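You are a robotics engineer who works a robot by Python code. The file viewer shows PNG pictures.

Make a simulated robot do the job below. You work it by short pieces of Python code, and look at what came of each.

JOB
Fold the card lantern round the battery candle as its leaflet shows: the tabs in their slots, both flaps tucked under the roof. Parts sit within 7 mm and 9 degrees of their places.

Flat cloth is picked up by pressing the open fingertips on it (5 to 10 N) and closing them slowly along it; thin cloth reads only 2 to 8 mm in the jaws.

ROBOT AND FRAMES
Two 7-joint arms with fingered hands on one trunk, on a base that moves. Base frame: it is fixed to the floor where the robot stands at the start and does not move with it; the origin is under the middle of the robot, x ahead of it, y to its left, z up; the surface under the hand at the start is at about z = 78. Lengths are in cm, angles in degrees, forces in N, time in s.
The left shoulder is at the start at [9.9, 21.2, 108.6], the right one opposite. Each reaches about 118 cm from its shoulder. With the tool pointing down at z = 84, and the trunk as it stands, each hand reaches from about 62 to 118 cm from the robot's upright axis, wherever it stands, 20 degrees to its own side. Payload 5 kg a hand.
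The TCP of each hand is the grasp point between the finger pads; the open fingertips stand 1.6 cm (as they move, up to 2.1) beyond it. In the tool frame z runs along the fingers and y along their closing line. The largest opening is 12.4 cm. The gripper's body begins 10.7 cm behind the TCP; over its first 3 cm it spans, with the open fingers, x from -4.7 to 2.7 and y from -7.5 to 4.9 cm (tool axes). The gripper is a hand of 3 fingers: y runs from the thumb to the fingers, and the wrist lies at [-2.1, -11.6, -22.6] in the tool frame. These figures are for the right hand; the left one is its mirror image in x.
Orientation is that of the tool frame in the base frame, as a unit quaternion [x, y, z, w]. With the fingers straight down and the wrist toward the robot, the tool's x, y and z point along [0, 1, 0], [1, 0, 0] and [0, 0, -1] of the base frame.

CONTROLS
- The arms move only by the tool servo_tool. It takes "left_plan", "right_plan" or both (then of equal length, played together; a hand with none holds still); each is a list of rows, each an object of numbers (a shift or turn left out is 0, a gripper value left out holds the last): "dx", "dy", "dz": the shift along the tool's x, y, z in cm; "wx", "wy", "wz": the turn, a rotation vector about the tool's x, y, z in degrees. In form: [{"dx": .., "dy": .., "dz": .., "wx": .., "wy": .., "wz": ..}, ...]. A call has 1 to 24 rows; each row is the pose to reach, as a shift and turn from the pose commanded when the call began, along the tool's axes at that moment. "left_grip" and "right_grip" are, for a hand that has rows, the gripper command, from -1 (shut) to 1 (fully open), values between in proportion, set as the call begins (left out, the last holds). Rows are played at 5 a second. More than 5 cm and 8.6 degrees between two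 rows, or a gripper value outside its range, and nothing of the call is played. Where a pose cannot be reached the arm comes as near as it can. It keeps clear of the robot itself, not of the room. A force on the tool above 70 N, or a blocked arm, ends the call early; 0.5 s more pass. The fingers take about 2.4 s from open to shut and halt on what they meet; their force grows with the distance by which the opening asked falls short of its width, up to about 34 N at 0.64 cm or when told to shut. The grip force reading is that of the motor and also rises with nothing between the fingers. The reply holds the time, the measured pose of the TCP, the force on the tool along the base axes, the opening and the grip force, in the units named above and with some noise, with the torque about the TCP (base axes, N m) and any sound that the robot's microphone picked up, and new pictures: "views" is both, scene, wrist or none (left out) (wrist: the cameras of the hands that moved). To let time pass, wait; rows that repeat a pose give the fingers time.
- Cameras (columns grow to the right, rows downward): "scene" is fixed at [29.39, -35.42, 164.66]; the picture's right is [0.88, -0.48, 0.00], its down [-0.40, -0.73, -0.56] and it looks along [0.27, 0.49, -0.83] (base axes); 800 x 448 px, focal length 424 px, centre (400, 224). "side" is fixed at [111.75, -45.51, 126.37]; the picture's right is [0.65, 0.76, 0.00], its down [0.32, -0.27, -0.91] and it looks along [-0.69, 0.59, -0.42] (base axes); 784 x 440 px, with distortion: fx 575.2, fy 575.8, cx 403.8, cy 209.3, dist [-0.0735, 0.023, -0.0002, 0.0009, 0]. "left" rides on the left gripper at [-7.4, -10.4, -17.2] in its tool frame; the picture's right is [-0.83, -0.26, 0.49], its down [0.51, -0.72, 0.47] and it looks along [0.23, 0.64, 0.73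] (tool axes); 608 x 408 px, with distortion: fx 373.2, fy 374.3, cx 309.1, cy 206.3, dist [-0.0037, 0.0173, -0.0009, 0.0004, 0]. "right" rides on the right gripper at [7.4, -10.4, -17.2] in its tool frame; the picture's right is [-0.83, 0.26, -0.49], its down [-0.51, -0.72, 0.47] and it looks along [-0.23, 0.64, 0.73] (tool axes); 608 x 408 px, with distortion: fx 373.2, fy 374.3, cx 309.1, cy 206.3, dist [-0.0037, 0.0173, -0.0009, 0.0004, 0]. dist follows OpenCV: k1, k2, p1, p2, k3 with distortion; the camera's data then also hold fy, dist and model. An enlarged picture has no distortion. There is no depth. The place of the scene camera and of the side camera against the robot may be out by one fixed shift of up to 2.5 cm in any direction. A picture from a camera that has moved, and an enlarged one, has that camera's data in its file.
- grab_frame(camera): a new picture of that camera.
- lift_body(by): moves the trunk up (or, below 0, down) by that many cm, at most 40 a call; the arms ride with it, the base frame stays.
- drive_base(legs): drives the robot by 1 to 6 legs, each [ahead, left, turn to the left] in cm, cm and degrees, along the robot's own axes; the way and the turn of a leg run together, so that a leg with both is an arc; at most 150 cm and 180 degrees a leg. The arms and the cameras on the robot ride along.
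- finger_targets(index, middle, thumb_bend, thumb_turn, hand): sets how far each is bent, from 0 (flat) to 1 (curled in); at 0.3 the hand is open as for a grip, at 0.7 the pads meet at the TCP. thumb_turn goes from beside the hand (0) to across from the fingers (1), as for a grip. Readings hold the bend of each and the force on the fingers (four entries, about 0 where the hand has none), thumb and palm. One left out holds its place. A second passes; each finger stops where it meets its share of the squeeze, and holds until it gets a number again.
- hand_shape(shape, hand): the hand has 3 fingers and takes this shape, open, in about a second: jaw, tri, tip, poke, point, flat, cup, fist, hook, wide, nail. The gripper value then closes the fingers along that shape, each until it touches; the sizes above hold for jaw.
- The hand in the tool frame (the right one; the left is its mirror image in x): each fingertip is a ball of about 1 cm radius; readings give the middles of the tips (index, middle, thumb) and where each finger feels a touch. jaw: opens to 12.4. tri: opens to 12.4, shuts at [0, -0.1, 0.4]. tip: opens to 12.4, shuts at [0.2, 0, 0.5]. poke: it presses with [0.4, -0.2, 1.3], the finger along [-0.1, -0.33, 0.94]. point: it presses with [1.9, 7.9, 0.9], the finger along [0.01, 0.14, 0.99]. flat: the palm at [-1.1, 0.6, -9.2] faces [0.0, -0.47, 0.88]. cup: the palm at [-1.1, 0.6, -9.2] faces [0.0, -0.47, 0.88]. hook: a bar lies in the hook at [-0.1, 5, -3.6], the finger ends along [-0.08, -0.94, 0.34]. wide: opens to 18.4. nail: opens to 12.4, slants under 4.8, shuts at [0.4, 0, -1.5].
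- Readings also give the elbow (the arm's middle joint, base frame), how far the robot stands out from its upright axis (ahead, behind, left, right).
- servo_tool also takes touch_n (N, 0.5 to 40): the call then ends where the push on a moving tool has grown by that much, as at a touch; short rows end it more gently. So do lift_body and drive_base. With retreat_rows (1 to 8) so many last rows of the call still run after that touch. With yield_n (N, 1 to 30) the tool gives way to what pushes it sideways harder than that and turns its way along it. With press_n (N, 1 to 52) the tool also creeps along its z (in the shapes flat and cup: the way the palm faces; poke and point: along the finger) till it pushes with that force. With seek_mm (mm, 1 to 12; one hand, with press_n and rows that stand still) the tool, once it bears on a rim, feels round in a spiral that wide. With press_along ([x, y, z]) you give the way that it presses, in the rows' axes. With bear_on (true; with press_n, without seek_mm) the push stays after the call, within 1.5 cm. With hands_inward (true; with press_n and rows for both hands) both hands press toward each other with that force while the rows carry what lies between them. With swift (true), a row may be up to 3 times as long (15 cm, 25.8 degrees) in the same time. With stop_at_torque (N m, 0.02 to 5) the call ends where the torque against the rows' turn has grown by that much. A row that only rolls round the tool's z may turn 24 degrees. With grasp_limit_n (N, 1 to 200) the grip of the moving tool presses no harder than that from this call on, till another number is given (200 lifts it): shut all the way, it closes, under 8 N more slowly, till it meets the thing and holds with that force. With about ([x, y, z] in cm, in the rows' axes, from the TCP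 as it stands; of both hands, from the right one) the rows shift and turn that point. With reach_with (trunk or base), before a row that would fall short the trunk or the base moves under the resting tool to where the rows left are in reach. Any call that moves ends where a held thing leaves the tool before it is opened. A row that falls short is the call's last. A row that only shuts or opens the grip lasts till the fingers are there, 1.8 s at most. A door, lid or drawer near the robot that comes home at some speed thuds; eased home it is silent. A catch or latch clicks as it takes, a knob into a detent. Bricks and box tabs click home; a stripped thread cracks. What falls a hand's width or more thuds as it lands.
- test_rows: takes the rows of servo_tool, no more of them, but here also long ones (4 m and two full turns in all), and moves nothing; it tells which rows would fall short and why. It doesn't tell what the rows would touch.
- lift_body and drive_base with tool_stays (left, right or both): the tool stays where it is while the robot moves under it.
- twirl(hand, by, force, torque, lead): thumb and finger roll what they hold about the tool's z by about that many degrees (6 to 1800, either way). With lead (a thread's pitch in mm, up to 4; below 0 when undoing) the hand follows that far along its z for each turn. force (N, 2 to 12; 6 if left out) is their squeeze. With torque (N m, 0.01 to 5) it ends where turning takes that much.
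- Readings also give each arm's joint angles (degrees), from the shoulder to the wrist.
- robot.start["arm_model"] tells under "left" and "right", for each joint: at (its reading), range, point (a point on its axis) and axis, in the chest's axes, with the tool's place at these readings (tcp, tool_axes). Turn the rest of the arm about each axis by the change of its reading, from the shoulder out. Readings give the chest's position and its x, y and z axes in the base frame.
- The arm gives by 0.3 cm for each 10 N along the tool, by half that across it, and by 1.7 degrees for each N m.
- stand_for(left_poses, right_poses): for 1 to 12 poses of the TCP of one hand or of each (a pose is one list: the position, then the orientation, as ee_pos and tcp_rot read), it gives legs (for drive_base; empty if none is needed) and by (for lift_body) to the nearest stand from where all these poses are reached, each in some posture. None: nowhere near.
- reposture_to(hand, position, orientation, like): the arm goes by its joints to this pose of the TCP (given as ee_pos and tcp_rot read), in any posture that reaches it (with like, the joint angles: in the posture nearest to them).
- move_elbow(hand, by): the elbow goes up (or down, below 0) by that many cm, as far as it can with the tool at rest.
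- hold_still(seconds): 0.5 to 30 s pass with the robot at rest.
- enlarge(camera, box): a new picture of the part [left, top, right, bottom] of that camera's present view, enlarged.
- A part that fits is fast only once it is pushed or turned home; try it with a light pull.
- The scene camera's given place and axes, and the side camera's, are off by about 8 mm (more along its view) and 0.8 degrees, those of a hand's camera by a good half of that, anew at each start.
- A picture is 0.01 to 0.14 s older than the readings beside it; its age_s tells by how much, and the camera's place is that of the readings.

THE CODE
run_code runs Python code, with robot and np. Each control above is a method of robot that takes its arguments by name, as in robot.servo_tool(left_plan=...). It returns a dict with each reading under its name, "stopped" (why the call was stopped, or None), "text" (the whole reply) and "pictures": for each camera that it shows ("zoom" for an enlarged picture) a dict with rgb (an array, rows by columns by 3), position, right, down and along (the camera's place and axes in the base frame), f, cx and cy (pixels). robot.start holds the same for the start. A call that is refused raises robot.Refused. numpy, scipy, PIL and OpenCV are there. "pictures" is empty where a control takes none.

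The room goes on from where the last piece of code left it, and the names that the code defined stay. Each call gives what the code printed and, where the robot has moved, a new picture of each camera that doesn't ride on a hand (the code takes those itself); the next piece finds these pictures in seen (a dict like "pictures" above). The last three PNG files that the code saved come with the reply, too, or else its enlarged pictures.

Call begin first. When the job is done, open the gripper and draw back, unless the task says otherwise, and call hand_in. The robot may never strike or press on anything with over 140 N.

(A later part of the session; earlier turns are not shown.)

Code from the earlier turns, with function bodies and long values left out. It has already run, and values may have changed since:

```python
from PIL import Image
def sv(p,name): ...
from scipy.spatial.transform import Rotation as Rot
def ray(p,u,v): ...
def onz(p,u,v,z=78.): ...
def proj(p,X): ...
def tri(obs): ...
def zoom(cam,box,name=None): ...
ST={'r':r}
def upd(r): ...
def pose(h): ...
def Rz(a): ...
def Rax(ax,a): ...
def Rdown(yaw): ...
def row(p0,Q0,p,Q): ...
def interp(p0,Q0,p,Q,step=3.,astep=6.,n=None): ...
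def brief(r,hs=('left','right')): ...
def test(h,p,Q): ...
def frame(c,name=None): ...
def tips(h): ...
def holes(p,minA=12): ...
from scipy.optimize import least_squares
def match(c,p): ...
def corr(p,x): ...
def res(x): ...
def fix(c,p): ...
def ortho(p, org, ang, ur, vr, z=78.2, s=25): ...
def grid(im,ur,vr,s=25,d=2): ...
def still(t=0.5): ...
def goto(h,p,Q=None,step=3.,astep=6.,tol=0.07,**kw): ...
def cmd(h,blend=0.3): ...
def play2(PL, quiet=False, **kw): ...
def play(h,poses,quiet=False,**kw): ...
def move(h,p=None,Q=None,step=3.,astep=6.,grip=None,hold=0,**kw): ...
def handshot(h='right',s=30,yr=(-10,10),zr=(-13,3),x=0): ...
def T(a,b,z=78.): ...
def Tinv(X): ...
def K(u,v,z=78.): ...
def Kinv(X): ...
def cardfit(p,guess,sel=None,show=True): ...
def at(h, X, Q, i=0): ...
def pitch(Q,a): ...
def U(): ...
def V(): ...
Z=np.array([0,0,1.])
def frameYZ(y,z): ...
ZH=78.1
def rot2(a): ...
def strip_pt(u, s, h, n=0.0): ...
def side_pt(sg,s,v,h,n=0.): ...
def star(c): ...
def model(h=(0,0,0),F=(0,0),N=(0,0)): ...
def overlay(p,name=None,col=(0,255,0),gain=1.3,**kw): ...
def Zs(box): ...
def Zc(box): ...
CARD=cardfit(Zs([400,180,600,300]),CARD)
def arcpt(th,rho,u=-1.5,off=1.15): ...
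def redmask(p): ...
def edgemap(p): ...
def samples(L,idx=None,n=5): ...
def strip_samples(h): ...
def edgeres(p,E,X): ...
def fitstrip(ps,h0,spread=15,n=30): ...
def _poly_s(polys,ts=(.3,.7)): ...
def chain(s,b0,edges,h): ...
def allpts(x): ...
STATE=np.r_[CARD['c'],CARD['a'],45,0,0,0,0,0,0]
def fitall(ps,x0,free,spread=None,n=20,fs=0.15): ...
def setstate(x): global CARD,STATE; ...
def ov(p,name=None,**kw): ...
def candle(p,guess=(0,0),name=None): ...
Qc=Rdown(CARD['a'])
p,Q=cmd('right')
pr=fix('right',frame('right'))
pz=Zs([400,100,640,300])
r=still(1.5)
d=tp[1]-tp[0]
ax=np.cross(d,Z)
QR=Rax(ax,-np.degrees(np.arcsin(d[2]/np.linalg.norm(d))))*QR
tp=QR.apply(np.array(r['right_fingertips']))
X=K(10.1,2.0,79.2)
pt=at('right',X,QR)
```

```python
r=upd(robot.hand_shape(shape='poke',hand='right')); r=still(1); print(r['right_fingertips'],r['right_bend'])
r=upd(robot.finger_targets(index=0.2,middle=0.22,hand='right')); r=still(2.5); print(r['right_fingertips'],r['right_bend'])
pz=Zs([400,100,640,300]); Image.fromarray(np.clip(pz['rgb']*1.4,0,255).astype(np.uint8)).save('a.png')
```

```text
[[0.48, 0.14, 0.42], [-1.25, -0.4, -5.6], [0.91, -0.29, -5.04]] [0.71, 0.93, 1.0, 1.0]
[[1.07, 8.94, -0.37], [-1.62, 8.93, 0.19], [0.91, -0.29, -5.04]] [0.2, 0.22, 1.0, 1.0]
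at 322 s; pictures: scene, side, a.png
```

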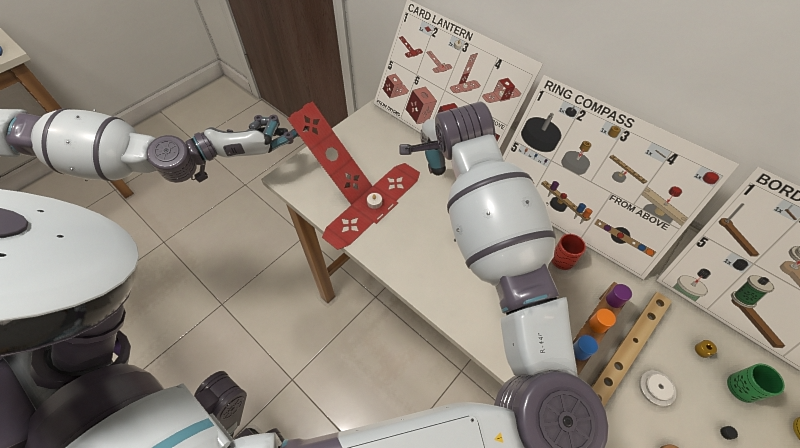

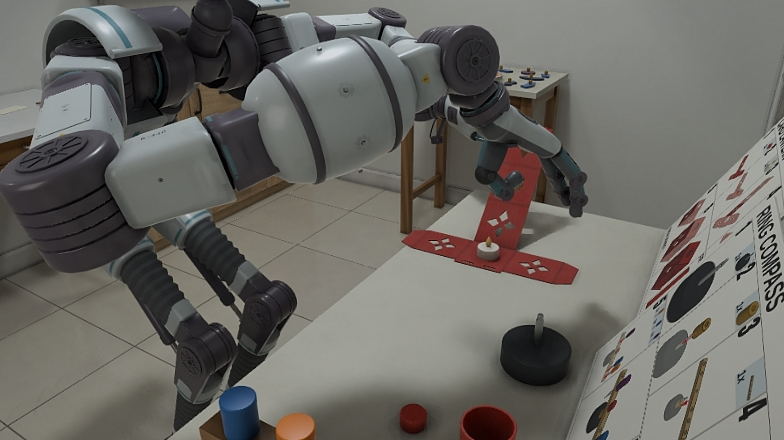

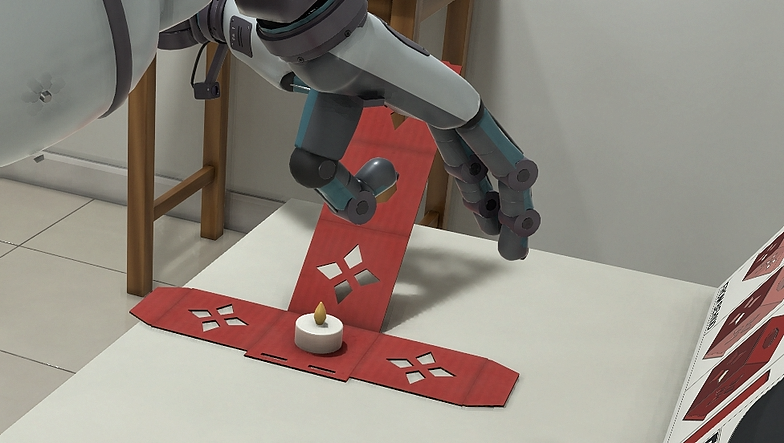

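```python
r=upd(robot.finger_targets(index=0.245,middle=0.19,hand='right')); r=still(1); print(r['right_fingertips'],r['right_bend'])
def level2(h,Q):
    tp=Q.apply(np.array(ST['r'][h+'_fingertips'])); d=tp[1]-tp[0]; ax=np.cross(d,Z)
    return Rax(ax,-np.degrees(np.arcsin(d[2]/np.linalg.norm(d))))*Q
QR=level2('right',pitch(Rdown(CARD['a']+95),-7))
tp=QR.apply(np.array(r['right_fingertips']))
X=K(12.1,0.5,79.2); pt=at('right',X,QR)
print('tips',Kinv(pt+tp),'wrist',Tinv(pt+QR.apply([-2.1,-11.6,-22.6])),'cam',Kinv(pt+QR.apply([7.4,-10.4,-17.2])))
move('right',pt+[0,0,8],QR,step=2,astep=5,quiet=True)
move('right',pt+[0,0,1.5],QR,step=1.5,touch_n=4,hold=1)
r=move('right',pt+[0,0,-0.6],QR,step=0.3,touch_n=2)
dn=list(QR.inv().apply([0,0,-1]))
r=move('right',hold=8,press_n=10,press_along=dn,bear_on=True)
print(Kinv(tips('right')),r['right_joint angles'],Tinv(np.array(r['right_elbow'])))
pz=Zc([270,70,460,260]); setstate(fitall([pz],STATE,range(6),n=4)); ov(pz,'a.png'); ov(fix('right',frame('right')),'b.png')
```

```text
[[0.98, 8.2, -0.08], [-1.56, 9.47, 0.06], [0.91, -0.29, -5.04]] [0.24, 0.19, 1.0, 1.0]
tips [[12.1   0.5  79.2 ]
 [14.52  1.99 79.2 ]
 [12.98 -8.48 83.11]] wrist [ 15.05 -17.08  99.18] cam [  7.57 -20.49  94.01]
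t=329.9 stopped=None
 r pos [69.37 24.69 79.54] F [ 0.2  0.  -0.5] T [-0.02  0.01  0.  ] w 8.39 g 0.1 ff [0.0, 0.0, 0.1, 0.0, 0.1, 0.0]
t=332.0 stopped=stopped in row 7 (right hand): the force on the tool changed by as much as was asked; the commanded pose now lies on the row's line, as far along as the tool got
 r pos [69.46 24.6  77.98] F [ 0.3 -0.1  0.9] T [ 0.05  0.04 -0.04] w 8.38 g 0.2 ff [0.6, 0.1, 0.0, 0.0, 0.0, 0.0]
  ! right_touch: [[0.93, 8.16, 0.78], -, -]
  ! stopped in row 7 (right hand): the force on the tool changed by as much as was asked; the commanded pose now lies on the row's line, as far along as the tool got
t=334.3 stopped=None
 r pos [69.25 24.98 77.67] F [ 0.   -0.61  7.07] T [0.93 0.3  0.03] w 8.75 g 5.1 ff [0.0, 10.3, 0.1, 0.1, 0.1, 0.1]
  ! right_still pressing with: 10
  ! right_touch: [-, [-1.55, 9.67, 0.85], -]
[[11.97  1.27 79.34]
 [14.51  2.26 79.01]
 [12.9  -8.35 82.62]] [106.5, 24.1, -64.7, 66.1, 106.2, -75.0, -63.4] [-22.12 -41.04  94.25]
fit T [-2.86  4.07] ang 20.9 strip [42.64  1.16 -1.22] far [0. 0.] near [0. 0.] cost 2.32
at 334 s; pictures: scene, side, a.png, b.png
```

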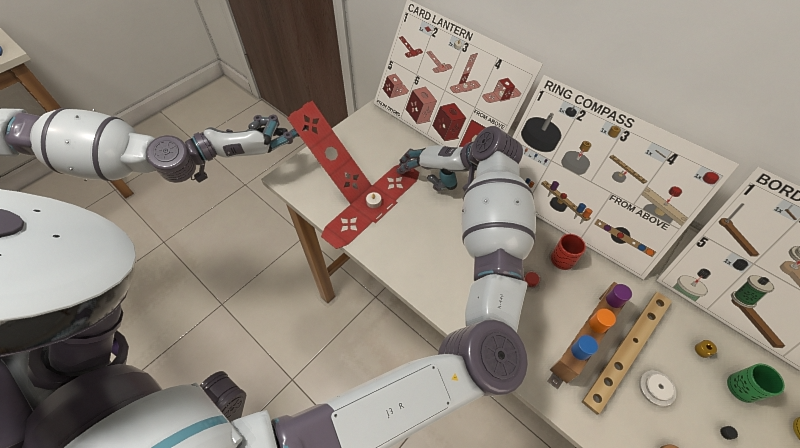

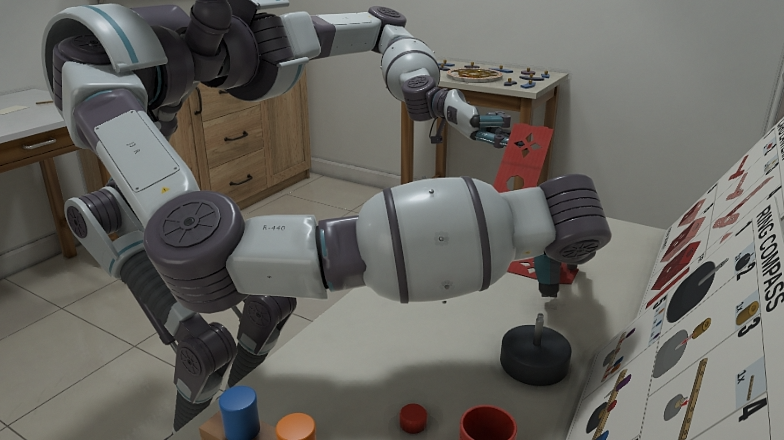

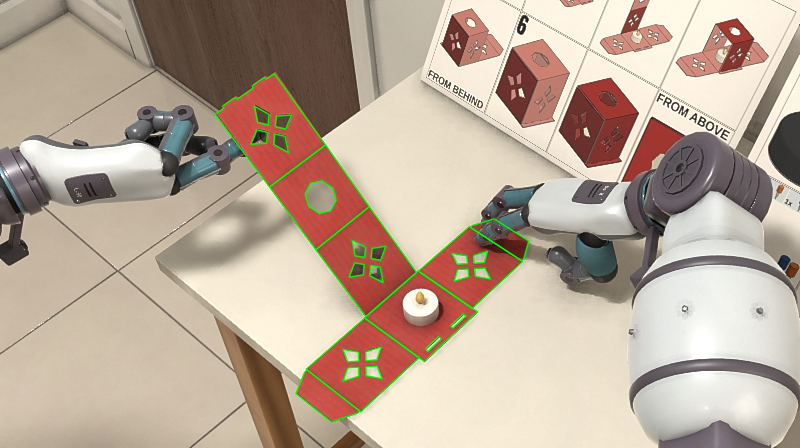

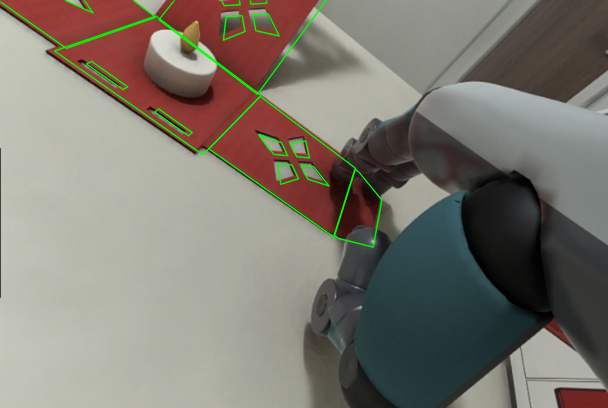

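```python
print(ST['r']['right_fingertips'],ST['r']['right_bend'])
p,Q=pose('right'); tp=tips('right'); d=tp[1]-tp[0]; ax=np.cross(d,Z)
for k in range(3):
    p,Q=pose('right'); tp=tips('right'); Rr=Rax(ax,2.5); piv=tp[1]-[0,0,1]
    Qn=Rr*Q; pn=piv+Rr.apply(p-piv)
    r=move('right',pn,Qn,astep=0.7,hold=4,press_n=10,press_along=list(Q.inv().apply([0,0,-1])),bear_on=True)
    print(r['right_fingertips'],Kinv(tips('right')))
    if r['right_finger forces'][0]>3: break
```

```text
[[0.98, 8.8, -0.41], [-1.64, 9.51, 0.02], [0.91, -0.29, -5.04]] [0.21, 0.19, 1.0, 1.0]
t=336.4 stopped=None
 r pos [69.4  24.79 77.31] F [-0.25  0.16  9.38] T [ 0.88  0.31 -0.04] w 8.75 g 5.0 ff [0.5, 9.0, 0.0, 0.1, 0.0, 0.1]
  ! right_still pressing with: 10
  ! right_touch: [[1.19, 8.76, 0.4], [-1.34, 9.89, 0.74], -]
[[1.07, 8.84, -0.57], [-1.39, 9.61, -0.06], [0.91, -0.29, -5.04]] [[11.88  0.83 79.2 ]
 [14.27  1.89 78.91]
 [12.8  -8.84 82.21]]
t=338.5 stopped=None
 r pos [69.38 24.84 77.02] F [ 0.62 -0.5   9.  ] T [ 0.65  0.32 -0.03] w 8.82 g 4.2 ff [4.1, 3.6, 0.0, 0.1, 0.1, 0.0]
  ! right_still pressing with: 10
  ! right_touch: [[1.32, 8.84, 0.25], [-1.3, 9.81, 0.6], -]
[[1.16, 8.98, -0.55], [-1.51, 9.53, -0.22], [0.91, -0.29, -5.04]] [[11.68  0.98 78.99]
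 [14.29  1.81 78.99]
 [12.58 -8.88 81.84]]
at 338 s; pictures: scene, side
```

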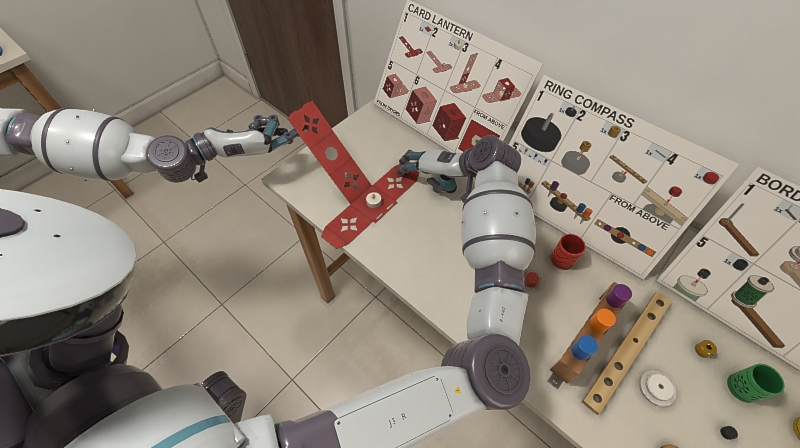

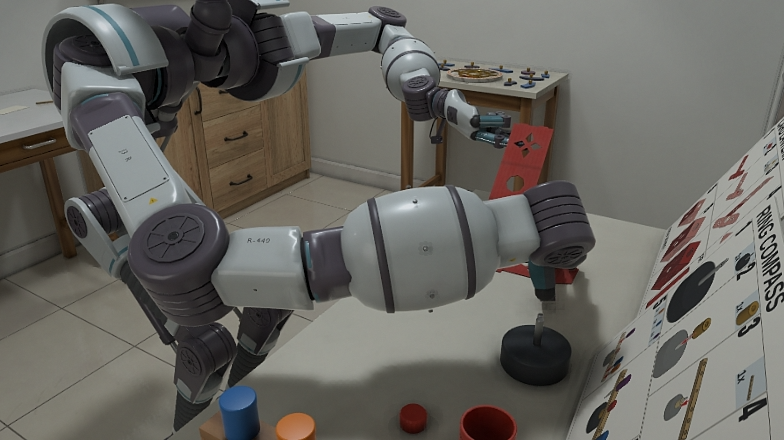

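```python
BOX=[280,70,470,250]
pz=Zc(BOX); setstate(fitall([pz],STATE,range(6),n=3))
QL=Rz(20)*frameYZ(-V(),U())
ps=[(at('left',arcpt(th,22.5,-1.2),QL),QL) for th in np.arange(42,85.1,2.15)]
r=play('left',ps+[ps[-1]]*3); brief(r,('right',))
pz=Zc(BOX); x=STATE.copy(); x[3:6]=(78,10,3); setstate(fitall([pz],x,range(6),n=8,spread=[.3,.3,2,6,6,6,0,0,0,0])); ov(pz,'a.png'); ov(fix('right',frame('right')),'b.png')
```

```text
fit T [-2.86  4.07] ang 20.9 strip [42.92  0.58 -1.53] far [0. 0.] near [0. 0.] cost 2.46
!! short left [41.89 47.56 98.89] [ 45.04  39.01 102.28] [148.2, 85.1, -124.2, 144.0, 161.4, 44.4, -167.0]
t=341.0 stopped=None
 l pos [41.89 47.56 98.89] F [ 0.2 -0.3  0.4] T [-0.01 -0.01 -0.02] w 0.01 g 0.0 ff [0.1, 0.1, 0.0, 0.1, 0.0, 0.0]
  ! left hand out of reach, approached as far as the arm can: row 10 (row 10: joint 4 at its end (1 is at the shoulder); short by 0.6 cm and 0.0 degrees)
  ! right_still pressing with: 10
  ! right_touch: [[1.34, 8.75, 0.16], [-1.14, 9.94, 0.56], -]
t=341.0 stopped=None
 r pos [69.35 24.81 77.01] F [ 1.5 -0.7  8.5] T [0.8  0.33 0.02] w 8.72 g 4.0 ff [2.5, 6.5, 0.0, 0.0, 0.0, 0.1]
  ! left hand out of reach, approached as far as the arm can: row 10 (row 10: joint 4 at its end (1 is at the shoulder); short by 0.6 cm and 0.0 degrees)
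  ! right_still pressing with: 10
  ! right_touch: [[1.34, 8.75, 0.16], [-1.14, 9.94, 0.56], -]
fit T [-2.85  4.07] ang 20.9 strip [59.69 -0.77 53.14] far [0. 0.] near [0. 0.] cost 2.91
at 341 s; pictures: scene, side, a.png, b.png
```

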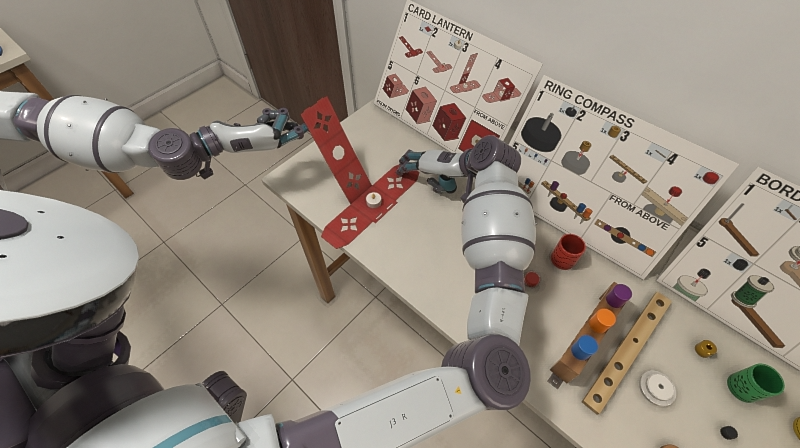

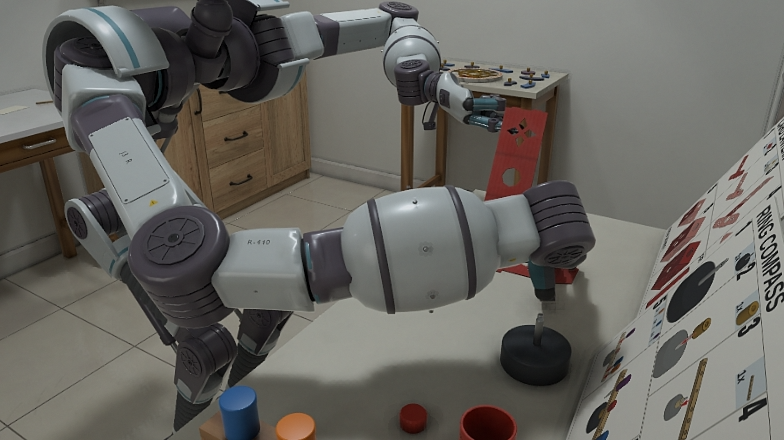

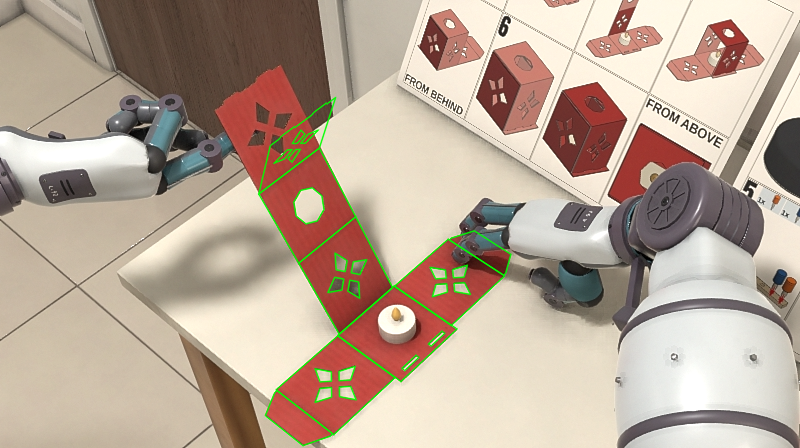

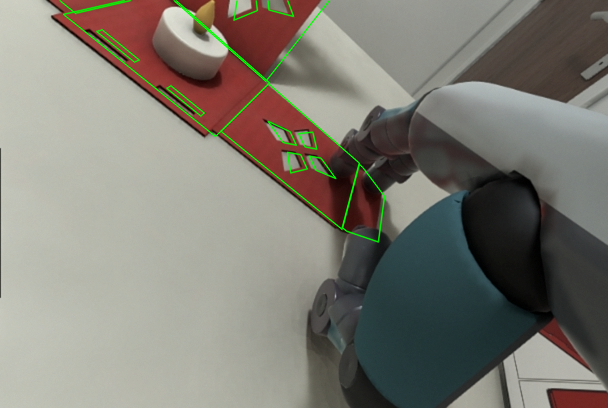

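```python
AM=robot.start['arm_model']
def chest(r=None):
    r=r or ST['r']; M=np.array(r['chest axes']).T; u_,_,vt=np.linalg.svd(M); return np.array(r['chest position'],float),u_@vt
def rodr(ax,a):
    Kx=np.array([[0,-ax[2],ax[1]],[ax[2],0,-ax[0]],[-ax[1],ax[0],0]]); return np.eye(3)+np.sin(a)*Kx+(1-np.cos(a))*Kx@Kx
AMx={h:dict(at=np.array(m['at']),pt=np.array(m['point']),ax=np.array(m['axis'])/np.linalg.norm(m['axis'],axis=1)[:,None],rg=np.array(m['range']),tcp=np.array(m['tcp']),R=Rot.from_matrix(np.array(m['tool_axes']).T).as_matrix()) for h,m in AM.items()}
def fk(h,q,ch=None):
    m=AMx[h]; c,R=ch or chest(); t=c.copy(); pts=[];axs=[]
    for i in range(7):
        pts.append(R@m['pt'][i]+t); axs.append(R@m['ax'][i])
        Ri=rodr(m['ax'][i],np.radians(q[i]-m['at'][i])); t=t+R@(m['pt'][i]-Ri@m['pt'][i]); R=R@Ri
    return R@m['tcp']+t,R@m['R'],np.array(pts),np.array(axs)
def ik(h,p,Q,q0,ch=None,w=0.02,margin=3):
    m=AMx[h]; Rm=Q.as_matrix(); ch=ch or chest(); q0=np.array(q0,float)
    def f(q):
        t,R,_,_=fk(h,q,ch); return np.r_[t-p,np.degrees(Rot.from_matrix(R@Rm.T).as_rotvec())*0.5,w*(q-q0)]
    def J(q):
        t,R,P,A=fk(h,q,ch); return np.vstack([np.cross(A,t-P).T*np.pi/180,A.T*0.5,w*np.eye(7)])
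    s=least_squares(f,np.clip(q0,m['rg'][:,0]+margin+.01,m['rg'][:,1]-margin-.01),jac=J,bounds=(m['rg'][:,0]+margin,m['rg'][:,1]-margin),max_nfev=40)
    return s.x,np.linalg.norm(s.fun[:6])
for h in('left','right'):
    t,R,P,A=fk(h,ST['r'][h+'_joint angles']); print(h,t,pose(h)[0],'sh',Tinv(P[1]),'el',Tinv(P[3]),'wr',Tinv(P[5]),np.linalg.norm(P[5]-P[1]))
print(ST['r']['robot x, y, heading'],Tinv(chest()[0]))
```

```text
left [41.91 47.6  99.  ] [41.89 47.56 98.89] sh [-65.19  17.84 107.74] el [-58.03  65.28 108.46] wr [-32.51  29.82 101.08] 35.4333695937336
right [69.48 24.87 77.18] [69.35 24.81 77.01] sh [-65.06 -24.5  107.74] el [-23.27 -42.62  92.7 ] wr [ 13.41 -18.26  97.55] 79.37898029765977
[-12.11, -3.92, 19.7] [-66.73  -3.33 108.93]
at 341 s; pictures: none, as the robot has not moved
```

```python
S0=24.6; UG=-2.6; TILT=10
def pinchpose(h,s0=None,du=0.):
    s0=s0 or S0
    phi=sum(h); d=rot2(phi); n=rot2(phi+90)
    dv=V()*d[0]+Z*d[1]; nv=V()*n[0]+Z*n[1]
    Q=frameYZ(nv,U())*Rot.from_euler('y',TILT,degrees=True)
    c=strip_pt(UG+du,s0,h)
    return c-Q.apply([0,0,0.4]),Q
def hpath(keys,dstep=5):
    out=[]
    for a,b in zip(keys[:-1],keys[1:]):
        a=np.array(a,float);b=np.array(b,float); n=int(np.ceil(max(abs((b-a).sum()),np.abs(b-a).max(),abs(b[0]-a[0])*1.5)/dstep))
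        out+=[a+(b-a)*k/n for k in range(1,n+1)]
    return out
for h in [(90,0,0),(90,45,45),(90,90,90)]:
    p,Q=pinchpose(h); print(h,Kinv(p),'wrist',Kinv(p+Q.apply([2.1,-11.6,-22.6])),'cam',Kinv(p+Q.apply([-7.4,-10.4,-17.2])))
path=[pinchpose(h) for h in [(60,0,0)]+hpath([(60,0,0),(115,5,5),(90,10,10),(90,90,90)],12)]
rng=np.random.default_rng(0)
def shifted(da,db=0,dz=0):
    c,R=chest(); return c+T(da,db,78+dz)-T(0,0),R
def plan_posture(h,path,ch,n=25):
    res=[]; rg=AMx[h]['rg']
    for k in range(n):
        q=rg[:,0]+rng.random(7)*(rg[:,1]-rg[:,0]); q[:4]=[rng.uniform(60,150),rng.uniform(30,100),rng.uniform(-120,20),110]
        q,e=ik(h,*path[0],q,ch,w=0.002); q,e=ik(h,*path[0],q,ch,w=0.002)
        if e>0.1: continue
        qs=[q];em=0
        for p,Q in path[1:]:
            q,e=ik(h,p,Q,q,ch); qs.append(q); em=max(em,e)
            if em>1: break
        qs=np.array(qs); mg=np.minimum(qs-rg[:,0],rg[:,1]-qs).min()
        res.append((em,mg,qs))
    res.sort(key=lambda t:(t[0]>0.3,-t[1],t[0])); return res
for da in (0,-6):
    ch=shifted(da); print('da',da)
    for em,mg,qs in plan_posture('left',path,ch)[:4]:
        print('%.2f %.0f'%(em,mg),qs[0].round(0),qs[len(qs)//2].round(0),qs[-1].round(0),'minj6',np.abs(qs[:,5]).min().round(0),'elbow',Tinv(fk('left',qs[0],ch)[2][3]),Tinv(fk('left',qs[-1],ch)[2][3]))
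```

```text
(90, 0, 0) [-2.99  4.   98.63] wrist [-25.62  15.6   96.77] cam [-18.65  14.4   88.36]
(90, 45, 45) [-2.99 -5.19 92.76] wrist [-25.62  -3.33 104.36] cam [-18.65   5.09 103.16]
(90, 90, 90) [-2.99 -4.   83.57] wrist [-25.62 -15.6   85.43] cam [-18.65 -14.4   93.84]
da 0
0.57 3 [ 84.  74. -74. 135. -74. -47.  63.] [ 135.   55. -106.  141.   11.  -52.  -42.] [ 150.   -8. -143.  119.   61. -110. -108.] minj6 38.0 elbow [-52.75  63.06  97.6 ] [-20.7    9.18 123.49]
0.57 3 [ 89.  75. -80. 135. -73. -49.  64.] [ 139.   54. -110.  141.   10.  -52.  -39.] [ 151.   -9. -144.  119.   62. -109. -108.] minj6 39.0 elbow [-52.27  63.12  98.54] [-21.14   8.17 124.12]
0.57 3 [ 90.  75. -81. 135. -73. -49.  64.] [ 139.   54. -111.  141.   10.  -52.  -39.] [ 151.   -9. -144.  119.   62. -109. -108.] minj6 39.0 elbow [-52.18  63.13  98.7 ] [-21.14   8.17 124.13]
0.58 3 [ 95.  75. -86. 135. -73. -50.  64.] [ 143.   53. -114.  141.    9.  -51.  -36.] [ 151.   -9. -144.  119.   63. -109. -108.] minj6 40.0 elbow [-51.73  63.16  99.56] [-21.15   8.15 124.14]
da -6
0.10 5 [ 59.  62. -39. 128. -73. -29.  58.] [128.  54. -98. 133.  15. -48. -50.] [ 146.   -2. -141.  112.   53. -110. -118.] minj6 27.0 elbow [-59.37  58.97  86.03] [-25.27  13.87 121.09]
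0.09 3 [ 68.  66. -51. 128. -73. -35.  61.] [ 132.   53. -103.  133.   14.  -47.  -46.] [ 149.   -6. -144.  112.   57. -107. -115.] minj6 30.0 elbow [-57.76  60.45  90.24] [-26.19  11.15 122.98]
0.05 3 [ 115.   70. -105.  128.  -71.  -53.   70.] [ 161.   42. -136.  133.   -2.  -44.  -13.] [ 149.   -6. -144.  112.   57. -107. -115.] minj6 41.0 elbow [-52.2   61.65 102.97] [-26.22  11.07 123.04]
0.06 3 [ 96.  70. -83. 128. -73. -46.  67.] [ 148.   49. -121.  133.    7.  -45.  -30.] [ 149.   -6. -144.  112.   57. -107. -115.] minj6 36.0 elbow [-54.42  61.77  98.17] [-26.22  11.07 123.04]
at 341 s; pictures: none, as the robot has not moved
```

```python
for da,db,dz in ((-5,-12,0),(-5,-20,0),(-7,-16,0),(-5,-16,-8)):
    ch=shifted(da,db,dz); q,e=ik('right',*pose('right'),ST['r']['right_joint angles'],ch); print('da',da,db,dz,'right',q.round(0),'%.2f'%e,Tinv(fk('right',q,ch)[2][3]))
    for em,mg,qs in plan_posture('left',path,ch,14)[:2]:
        print('  %.2f %.0f'%(em,mg),qs[0].round(0),qs[len(qs)//2].round(0),qs[-1].round(0),'minj6',np.abs(qs[:,5]).min().round(0),'elbow',Tinv(fk('left',qs[0],ch)[2][3]),Tinv(fk('left',qs[-1],ch)[2][3]))
```

```text
da -5 -12 0 right [109.  10. -65.  52. 103. -70. -68.] 0.05 [-24.17 -41.83  94.83]
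  3.12 3 [ 116.   82. -106.  124.   93.   48.  -90.] [ 133.   76. -111.  132.  133.   25. -152.] [ 162.   53. -144.  132.  150.   36. -169.] minj6 25.0 elbow [-60.87  52.83 105.  ] [-43.86  43.05 122.73]
  3.12 3 [110.  83. -99. 124.  93.  47. -90.] [ 127.   77. -105.  132.  134.   24. -154.] [ 162.   53. -144.  132.  150.   36. -169.] minj6 24.0 elbow [-61.14  52.85 104.43] [-43.86  43.05 122.73]
da -5 -20 0 right [111.   2. -66.  44. 102. -68. -68.] 0.08 [-23.59 -42.9   95.96]
  3.21 3 [ 70.  87. -58. 118.  81.  45. -75.] [  82.   84.  -57.  128.  109.   12. -131.] [ 162.   68. -144.  130.  139.   22. -169.] minj6 11.0 elbow [-65.88  45.52 104.53] [-52.56  41.5  116.95]
  0.54 3 [ 71.  87. -59. 118. -99. -45. 105.] [ 143.   79. -114.  132.   26.  -22.  -65.] [ 144.   28. -144.  125.   26. -112. -128.] minj6 10.0 elbow [-65.86  45.52 104.56] [-28.02  18.24 118.14]
da -7 -16 0 right [111.   3. -65.  41. 103. -70. -72.] 0.10 [-25.43 -39.98  96.48]
  0.15 3 [ 34.  47.   6. 118. -13.  11.  -2.] [107.  73. -74. 131.  34. -31. -77.] [ 144.   21. -143.  121.   31. -112. -127.] minj6 1.0 elbow [-70.07  36.96  75.12] [-28.06  17.35 118.44]
  0.18 3 [111.  83. -99. 118. -92. -46.  98.] [ 167.   65. -143.  131.   -3.  -24.  -27.] [ 145.   20. -144.  121.   32. -111. -125.] minj6 17.0 elbow [-63.79  48.99 104.73] [-27.93  16.43 119.17]
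da -5 -16 -8 right [115.   7. -65.  51. 103. -72. -63.] 0.06 [-22.92 -43.09  91.21]
  0.11 3 [ 34.  58.   7. 124.  45.   5. -50.] [ 86.  68. -38. 134.  53. -45. -95.] [ 153.   23. -142.  128.   37. -112. -128.] minj6 0.0 elbow [-68.01  42.55  74.44] [-28.78  18.27 117.57]
  0.14 3 [ 34.  55.   8. 124.  10.   3. -17.] [102.  73. -56. 134.  50. -39. -88.] [ 153.   23. -142.  128.   37. -112. -128.] minj6 0.0 elbow [-67.81  41.51  72.85] [-28.78  18.27 117.57]
at 341 s; pictures: none, as the robot has not moved
```

```python
S0=24.0; TILT=15
def pinchpose(h,s0=None,du=0.):
    s0=s0 or S0
    phi=sum(h); n=rot2(phi+90); nv=V()*n[0]+Z*n[1]
    Q=frameYZ(-nv,U())*Rot.from_euler('y',-TILT,degrees=True)
    c=strip_pt(UG+du,s0,h)
    return c-Q.apply([0,0,0.4]),Q
for h in [(60,0,0),(90,0,0),(90,45,45),(90,65,65),(90,90,90)]:
    p,Q=pinchpose(h); print(h,Kinv(p),'wrist',Kinv(p+Q.apply([2.1,-11.6,-22.6])),'cam',Kinv(p+Q.apply([-7.4,-10.4,-17.2])))
path=[pinchpose(h) for h in [(80,0,0)]+hpath([(80,0,0),(90,10,10),(90,90,90)],12)]
for da,db,dz in ((0,0,0),(-5,0,0),(-5,-8,0),(-6,-14,0)):
    ch=shifted(da,db,dz); q,e=ik('right',*pose('right'),ST['r']['right_joint angles'],ch); print('da',da,db,dz,'right',q.round(0),'%.2f'%e,Tinv(fk('right',q,ch)[2][3]))
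    for em,mg,qs in plan_posture('left',path,ch,14)[:3]:
        print('  %.2f %.0f'%(em,mg),qs[0].round(0),qs[len(qs)//2].round(0),qs[-1].round(0),'minj6',np.abs(qs[:,5]).min().round(0),'elbow',Tinv(fk('left',qs[0],ch)[2][3]),Tinv(fk('left',qs[-1],ch)[2][3]))
```

```text
(60, 0, 0) [-2.99 13.95 95.33] wrist [-24.27  -0.04  94.31] cam [-21.52   6.29 102.87]
(90, 0, 0) [-2.99  4.   98.  ] wrist [-24.27  -7.6   90.12] cam [-21.52  -6.4  100.69]
(90, 45, 45) [-2.99 -4.55 92.76] wrist [-24.27   3.32  81.16] cam [-21.52  -7.25  82.36]
(90, 65, 65) [-2.99 -5.47 88.62] wrist [-24.27   8.02  84.8 ] cam [-21.52  -0.85  78.92]
(90, 90, 90) [-2.99 -4.   84.2 ] wrist [-24.27   7.6   92.08] cam [-21.52   6.4   81.51]
da 0 0 0 right [105.  26. -63.  70. 105. -71. -65.] 0.00 [-23.32 -42.68  92.62]
  0.04 8 [  67.   23.  -51.  129.  -62. -106.  160.] [ 82.  45. -79. 127. -77. -71. 106.] [ 122.   51. -110.  136.  -16.  -49.   18.] minj6 46.0 elbow [-40.67  33.83  69.72] [-33.01  53.24 104.05]
  0.04 8 [  66.   22.  -50.  129.  -63. -105.  159.] [ 81.  45. -78. 127. -77. -70. 106.] [ 121.   52. -109.  136.  -15.  -49.   17.] minj6 46.0 elbow [-41.06  33.41  69.3 ] [-33.16  53.33 103.65]
  0.05 8 [ 50.   5. -33. 129. -73. -82. 150.] [ 58.  36. -51. 127. -84. -49. 102.] [106.  53. -92. 136.  -9. -47.   3.] minj6 37.0 elbow [-51.17  19.78  61.89] [-36.02  54.2   96.35]
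da -5 0 0 right [107.  21. -63.  57. 106. -74. -72.] 0.03 [-26.14 -38.21  94.15]
  0.06 15 [ 52.   1. -29. 123. -72. -77. 151.] [ 60.  33. -48. 121. -85. -45. 105.] [111.  52. -95. 129.  -9. -42.   6.] minj6 33.0 elbow [-54.07  17.08  62.55] [-39.07  53.19  98.56]
  0.08 12 [ 47. -11. -21. 123. -78. -63. 147.] [ 49.  22. -34. 121. -92. -30. 105.] [106.  52. -89. 129.  -6. -42.   2.] minj6 25.0 elbow [-58.58   7.36  62.38] [-39.92  53.24  96.21]
  0.04 9 [  70.   22.  -50.  123.  -58. -104.  163.] [ 86.  43. -80. 121. -75. -69. 110.] [ 128.   49. -115.  129.  -16.  -45.   24.] minj6 43.0 elbow [-43.31  33.65  71.27] [-36.18  51.68 107.13]
da -5 -8 0 right [108.  14. -64.  54. 104. -71. -69.] 0.04 [-24.72 -40.87  94.49]
  0.08 14 [ 56.  18. -30. 127. -60. -86. 157.] [ 65.  47. -54. 122. -83. -53. 115.] [ 115.   62. -100.  130.  -13.  -33.   12.] minj6 29.0 elbow [-51.98  23.14  65.39] [-45.11  50.33 101.89]
  0.07 6 [  67.   31.  -44.  127.  -52. -100.  166.] [ 81.  52. -73. 122. -78. -65. 118.] [ 125.   60. -111.  130.  -19.  -35.   21.] minj6 32.0 elbow [-46.78  32.61  72.59] [-43.78  49.84 105.5 ]
  0.06 5 [ 72.  35. -50. 127. 131. 105. -10.] [ 87.  53. -81. 122. 104.  69. -61.] [ 129.   59. -116.  130.  159.   35. -154.] minj6 34.0 elbow [-44.91  35.18  75.78] [-43.09  49.44 107.37]
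da -6 -14 0 right [110.   7. -65.  47. 103. -70. -70.] 0.07 [-24.73 -41.04  95.57]
  0.08 6 [ 83.  49. -63. 127. 144. 109.   4.] [ 99.  60. -95. 121. 105.  74. -52.] [ 139.   64. -127.  128.  148.   29. -143.] minj6 29.0 elbow [-45.44  37.82  85.72] [-47.8   45.65 110.52]
  0.06 3 [ 92.  51. -72. 127. 149. 112.  10.] [ 110.   59. -107.  121.  107.   79.  -50.] [ 147.   60. -138.  128.  143.   32. -133.] minj6 32.0 elbow [-43.8   38.97  89.89] [-46.19  44.25 114.4 ]
  0.12 3 [ 64.  37. -38. 127. -47. -95. 169.] [ 75.  58. -66. 121. -81. -60. 125.] [ 122.   67. -107.  128.  -21.  -26.   21.] minj6 23.0 elbow [-50.65  30.72  73.71] [-49.98  46.79 104.96]
at 341 s; pictures: none, as the robot has not moved
```

```python
tipL=Kinv(tips('left'))[0]; th0=np.degrees(np.arctan2(tipL[2]-ZH,tipL[1]-4))+2.9; print(tipL,th0)
def QLo(o): return Rz(o)*frameYZ(-V(),U())
ps=[(at('left',arcpt(th0,22.5,-1.0),QLo(o)),QLo(o)) for o in np.arange(18,-0.1,-2)]
ps2=[(at('left',arcpt(th,22.5,-1.0),QLo(0)),QLo(0)) for th in np.arange(th0,96,2.5)]
def testpath(h,ps):
    p0,Q0=cmd(h); idx=np.unique(np.linspace(0,len(ps)-1,min(24,len(ps))).round().astype(int))
    return robot.test_rows(**{h+'_plan':[row(p0,Q0,*ps[i]) for i in idx]})['text'].split('\n')[0]
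ps3=[(at('left',arcpt(th,22.5,-1.0),QLo(0)),QLo(0)) for th in np.arange(96,130,2.5)]
t=testpath('left',ps+ps2+ps3); print(t)
if 'every row' in t:
    r=play('left',ps+ps2+[ps2[-1]]*2); brief(r,('right',)); print(r['left_joint angles'])
    pz=Zc(BOX); x=STATE.copy(); x[3:6]=(90,5,1); setstate(fitall([pz],x,range(6),n=8,spread=[.3,.3,2,4,4,4,0,0,0,0])); ov(pz,'a.png'); ov(fix('right',frame('right')),'b.png')
```

```text
[-1.07 16.22 97.03] 60.06420129787976
every row is in reach
t=347.5 stopped=None
 l pos [ 48.82  36.74 102.47] F [0.06 0.35 0.25] T [0.   0.02 0.02] w 0.01 g 0.1 ff [0.1, 0.0, 0.0, 0.0, 0.0, 0.1]
  ! right_still pressing with: 10
  ! right_touch: [-, [-1.47, 9.66, 0.8], -]
t=347.5 stopped=None
 r pos [69.36 24.78 77.19] F [ 0.36 -0.51 10.32] T [1.14 0.41 0.02] w 8.55 g 6.2 ff [0.0, 12.2, 0.1, 0.1, 0.1, 0.1]
  ! right_still pressing with: 10
  ! right_touch: [-, [-1.47, 9.66, 0.8], -]
[149.8, 73.8, -121.4, 138.9, 158.3, 29.7, -158.1]
fit T [-2.87  4.02] ang 21.2 strip [90.29  6.6   1.36] far [0. 0.] near [0. 0.] cost 0.56
at 348 s; pictures: scene, side, a.png, b.png
```

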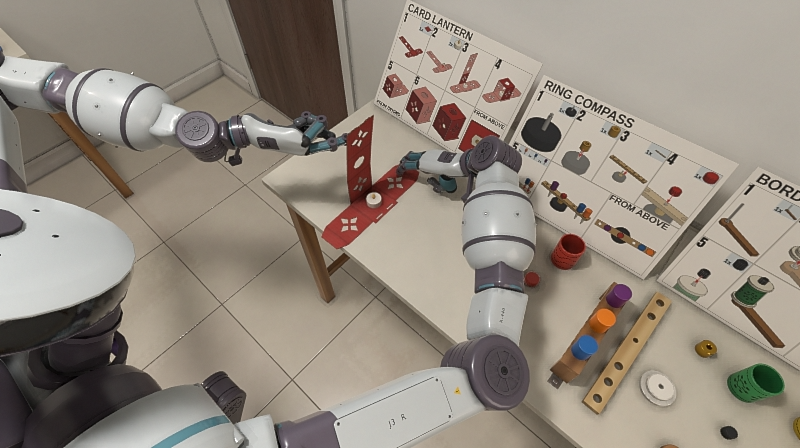

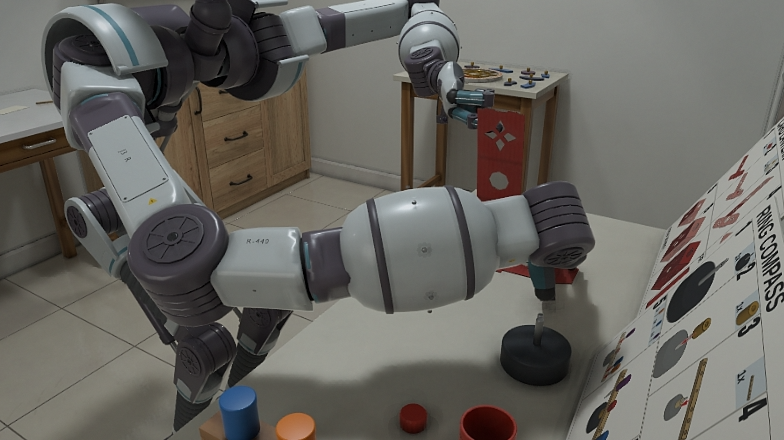

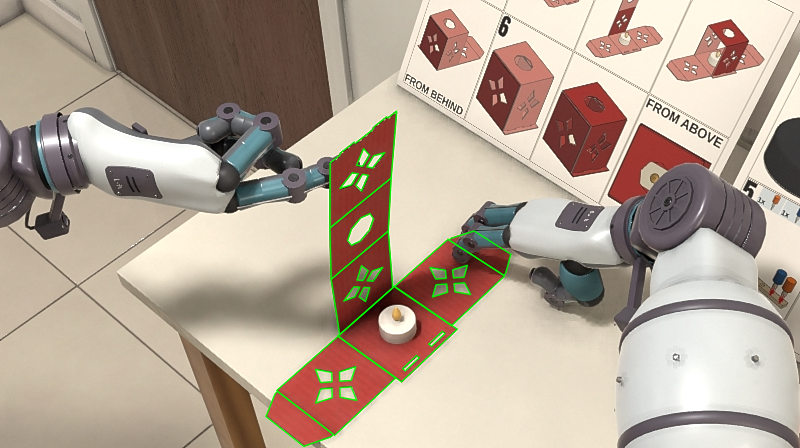

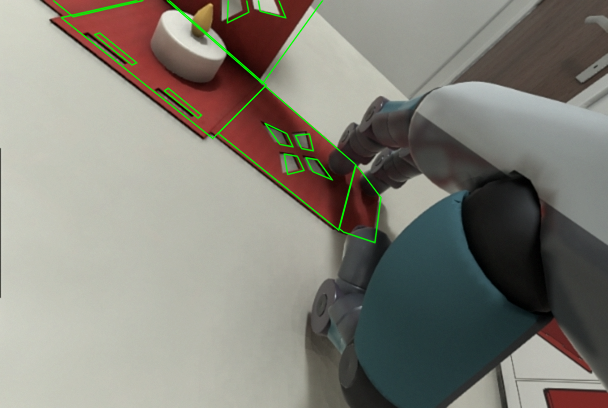

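```python
def rebalance(h='right',n=3,N=10):
    for k in range(n):
        ff=ST['r'][h+'_finger forces']
        if min(ff[0],ff[1])>2.5: break
        p,Q=pose(h); tp=tips(h); d=tp[1]-tp[0]; ax=np.cross(d,Z); sg=1 if ff[0]<ff[1] else -1
        Rr=Rax(ax,2.0*sg); piv=tp[1 if sg>0 else 0]-[0,0,1]
        r=move(h,piv+Rr.apply(p-piv),Rr*Q,astep=0.7,hold=6,press_n=N,press_along=list(Q.inv().apply([0,0,-1])),bear_on=True,quiet=True)
        print(r[h+'_finger forces'],r[h+'_fingertips'],Kinv(tips(h))[:,2])
rebalance()
ps3=[(at('left',arcpt(th,22.5,-1.0),QLo(0)),QLo(0)) for th in np.arange(96,124.1,2)]
r=play('left',ps3+[ps3[-1]]*2); brief(r,('right',)); print(r['left_joint angles'])
pz=Zc(BOX); x=STATE.copy(); x[3:6]=(118,8,1); setstate(fitall([pz],x,range(6),n=8,spread=[.3,.3,2,4,4,4,0,0,0,0])); ov(pz,'a.png'); ov(fix('right',frame('right')),'b.png')
```

```text
[0.1, 12.0, 0.0, 0.0, 0.1, 0.1] [[1.71, 8.72, -0.98], [-1.57, 9.59, 0.21], [0.91, -0.29, -5.04]] [79.46 78.86 81.84]
[0.0, 12.0, 0.0, 0.1, 0.0, 0.1] [[1.72, 8.58, -1.01], [-1.46, 9.65, 0.09], [0.91, -0.29, -5.04]] [79.24 78.87 81.55]
[0.1, 10.4, 0.1, 0.0, 0.1, 0.0] [[1.66, 8.55, -1.24], [-1.58, 9.7, 0.09], [0.91, -0.29, -5.04]] [79.3  78.84 81.32]
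t=359.1 stopped=None
 l pos [52.75 26.75 99.22] F [-0.04  0.07  0.12] T [0.01 0.04 0.02] w 0.01 g 0.0 ff [0.1, 0.1, 0.0, 0.0, 0.0, 0.1]
  ! right_still pressing with: 10
  ! right_touch: [[2.13, 9.09, -0.25], [-1.06, 10.14, 0.47], -]
t=359.1 stopped=None
 r pos [69.39 24.87 76.52] F [ 1.46 -0.97  9.68] T [0.76 0.41 0.05] w 8.33 g 4.5 ff [2.2, 6.8, 0.1, 0.1, 0.1, 0.0]
  ! right_still pressing with: 10
  ! right_touch: [[2.13, 9.09, -0.25], [-1.06, 10.14, 0.47], -]
[142.7, 56.5, -119.4, 138.9, 157.9, 47.7, -156.7]
fit T [-2.8   3.56] ang 23.3 strip [117.86  19.42 -20.22] far [0. 0.] near [0. 0.] cost 2.44
at 359 s; pictures: scene, side, a.png, b.png
```

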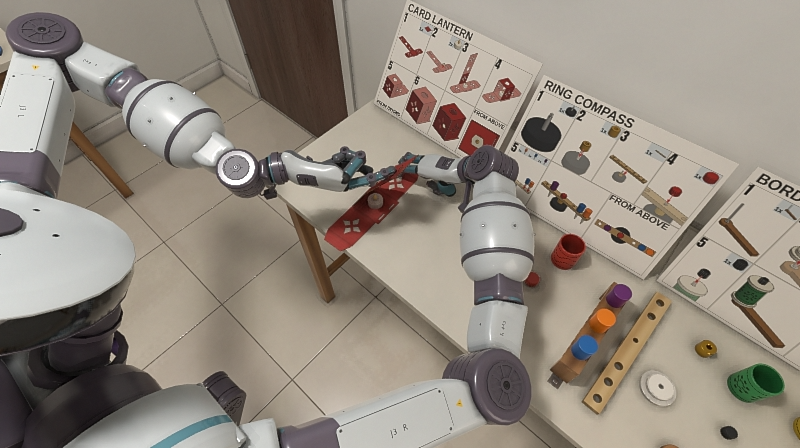

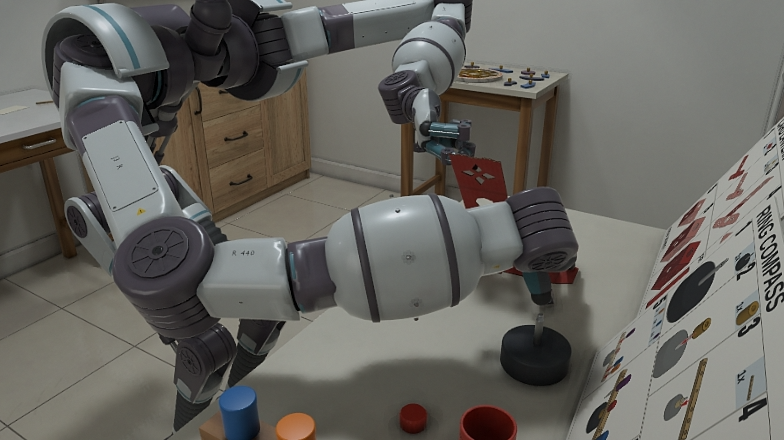

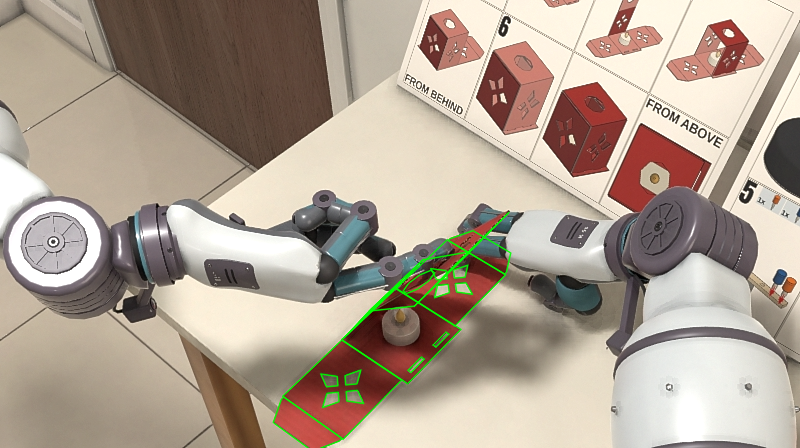

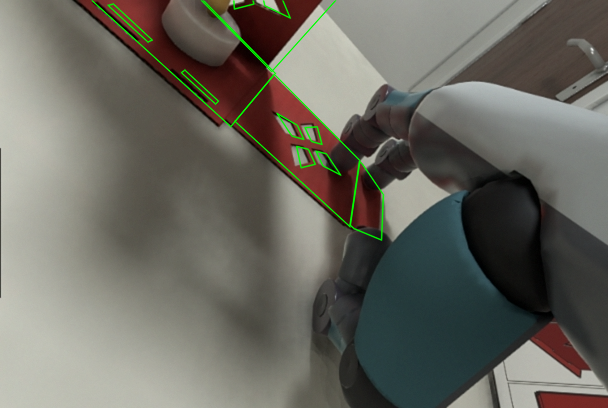

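```python
ps3=[(at('left',arcpt(th,22.5,-1.0),QLo(0)),QLo(0)) for th in np.arange(122,69,-2.2)]
r=play('left',ps3+[ps3[-1]]*2); brief(r,('right',)); print(r['left_joint angles'])
pz=Zc(BOX); x=STATE.copy(); x[3:6]=(88,2,0); setstate(fitall([pz],x,range(6),n=8,spread=[.3,.3,2,4,4,4,0,0,0,0])); ov(pz,'a.png')
Image.fromarray(candle(Zc([345,170,405,230]))).save('b.png')
r=still(5); brief(r,('right',)); pz=Zc(BOX); fitall([pz],STATE,range(6),n=2,spread=[.1,.1,1,2,2,2,0,0,0,0])
```

```text
t=365.6 stopped=None
 l pos [ 44.74  45.25 100.59] F [ 0.12  0.24 -0.14] T [ 0.03 -0.01  0.02] w 0.01 g 0.1 ff [0.0, 0.0, 0.0, 0.0, 0.0, 0.1]
  ! right_still pressing with: 10
  ! right_touch: [-, [-1.31, 9.84, 0.84], -]
t=365.6 stopped=None
 r pos [69.52 24.81 76.59] F [-0.83  0.2   9.45] T [1.02 0.38 0.09] w 8.27 g 5.6 ff [0.0, 11.0, 0.0, 0.0, 0.0, 0.0]
  ! right_still pressing with: 10
  ! right_touch: [-, [-1.31, 9.84, 0.84], -]
[149.5, 87.2, -121.9, 137.2, 152.2, 18.2, -157.1]
fit T [-2.54  3.64] ang 23.6 strip [85.02  1.68  1.3 ] far [0. 0.] near [0. 0.] cost 0.72
t=370.6 stopped=None
 r pos [69.49 24.98 76.63] F [ 0.11 -0.05 10.2 ] T [1.04 0.38 0.05] w 8.27 g 5.9 ff [0.0, 11.1, 0.1, 0.0, 0.0, 0.0]
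  ! right_still pressing with: 10
  ! right_touch: [-, [-1.23, 9.95, 0.78], -]
fit T [-2.54  3.65] ang 23.6 strip [84.97  1.73  1.24] far [0. 0.] near [0. 0.] cost 0.70
at 371 s; pictures: scene, side, a.png, b.png
```

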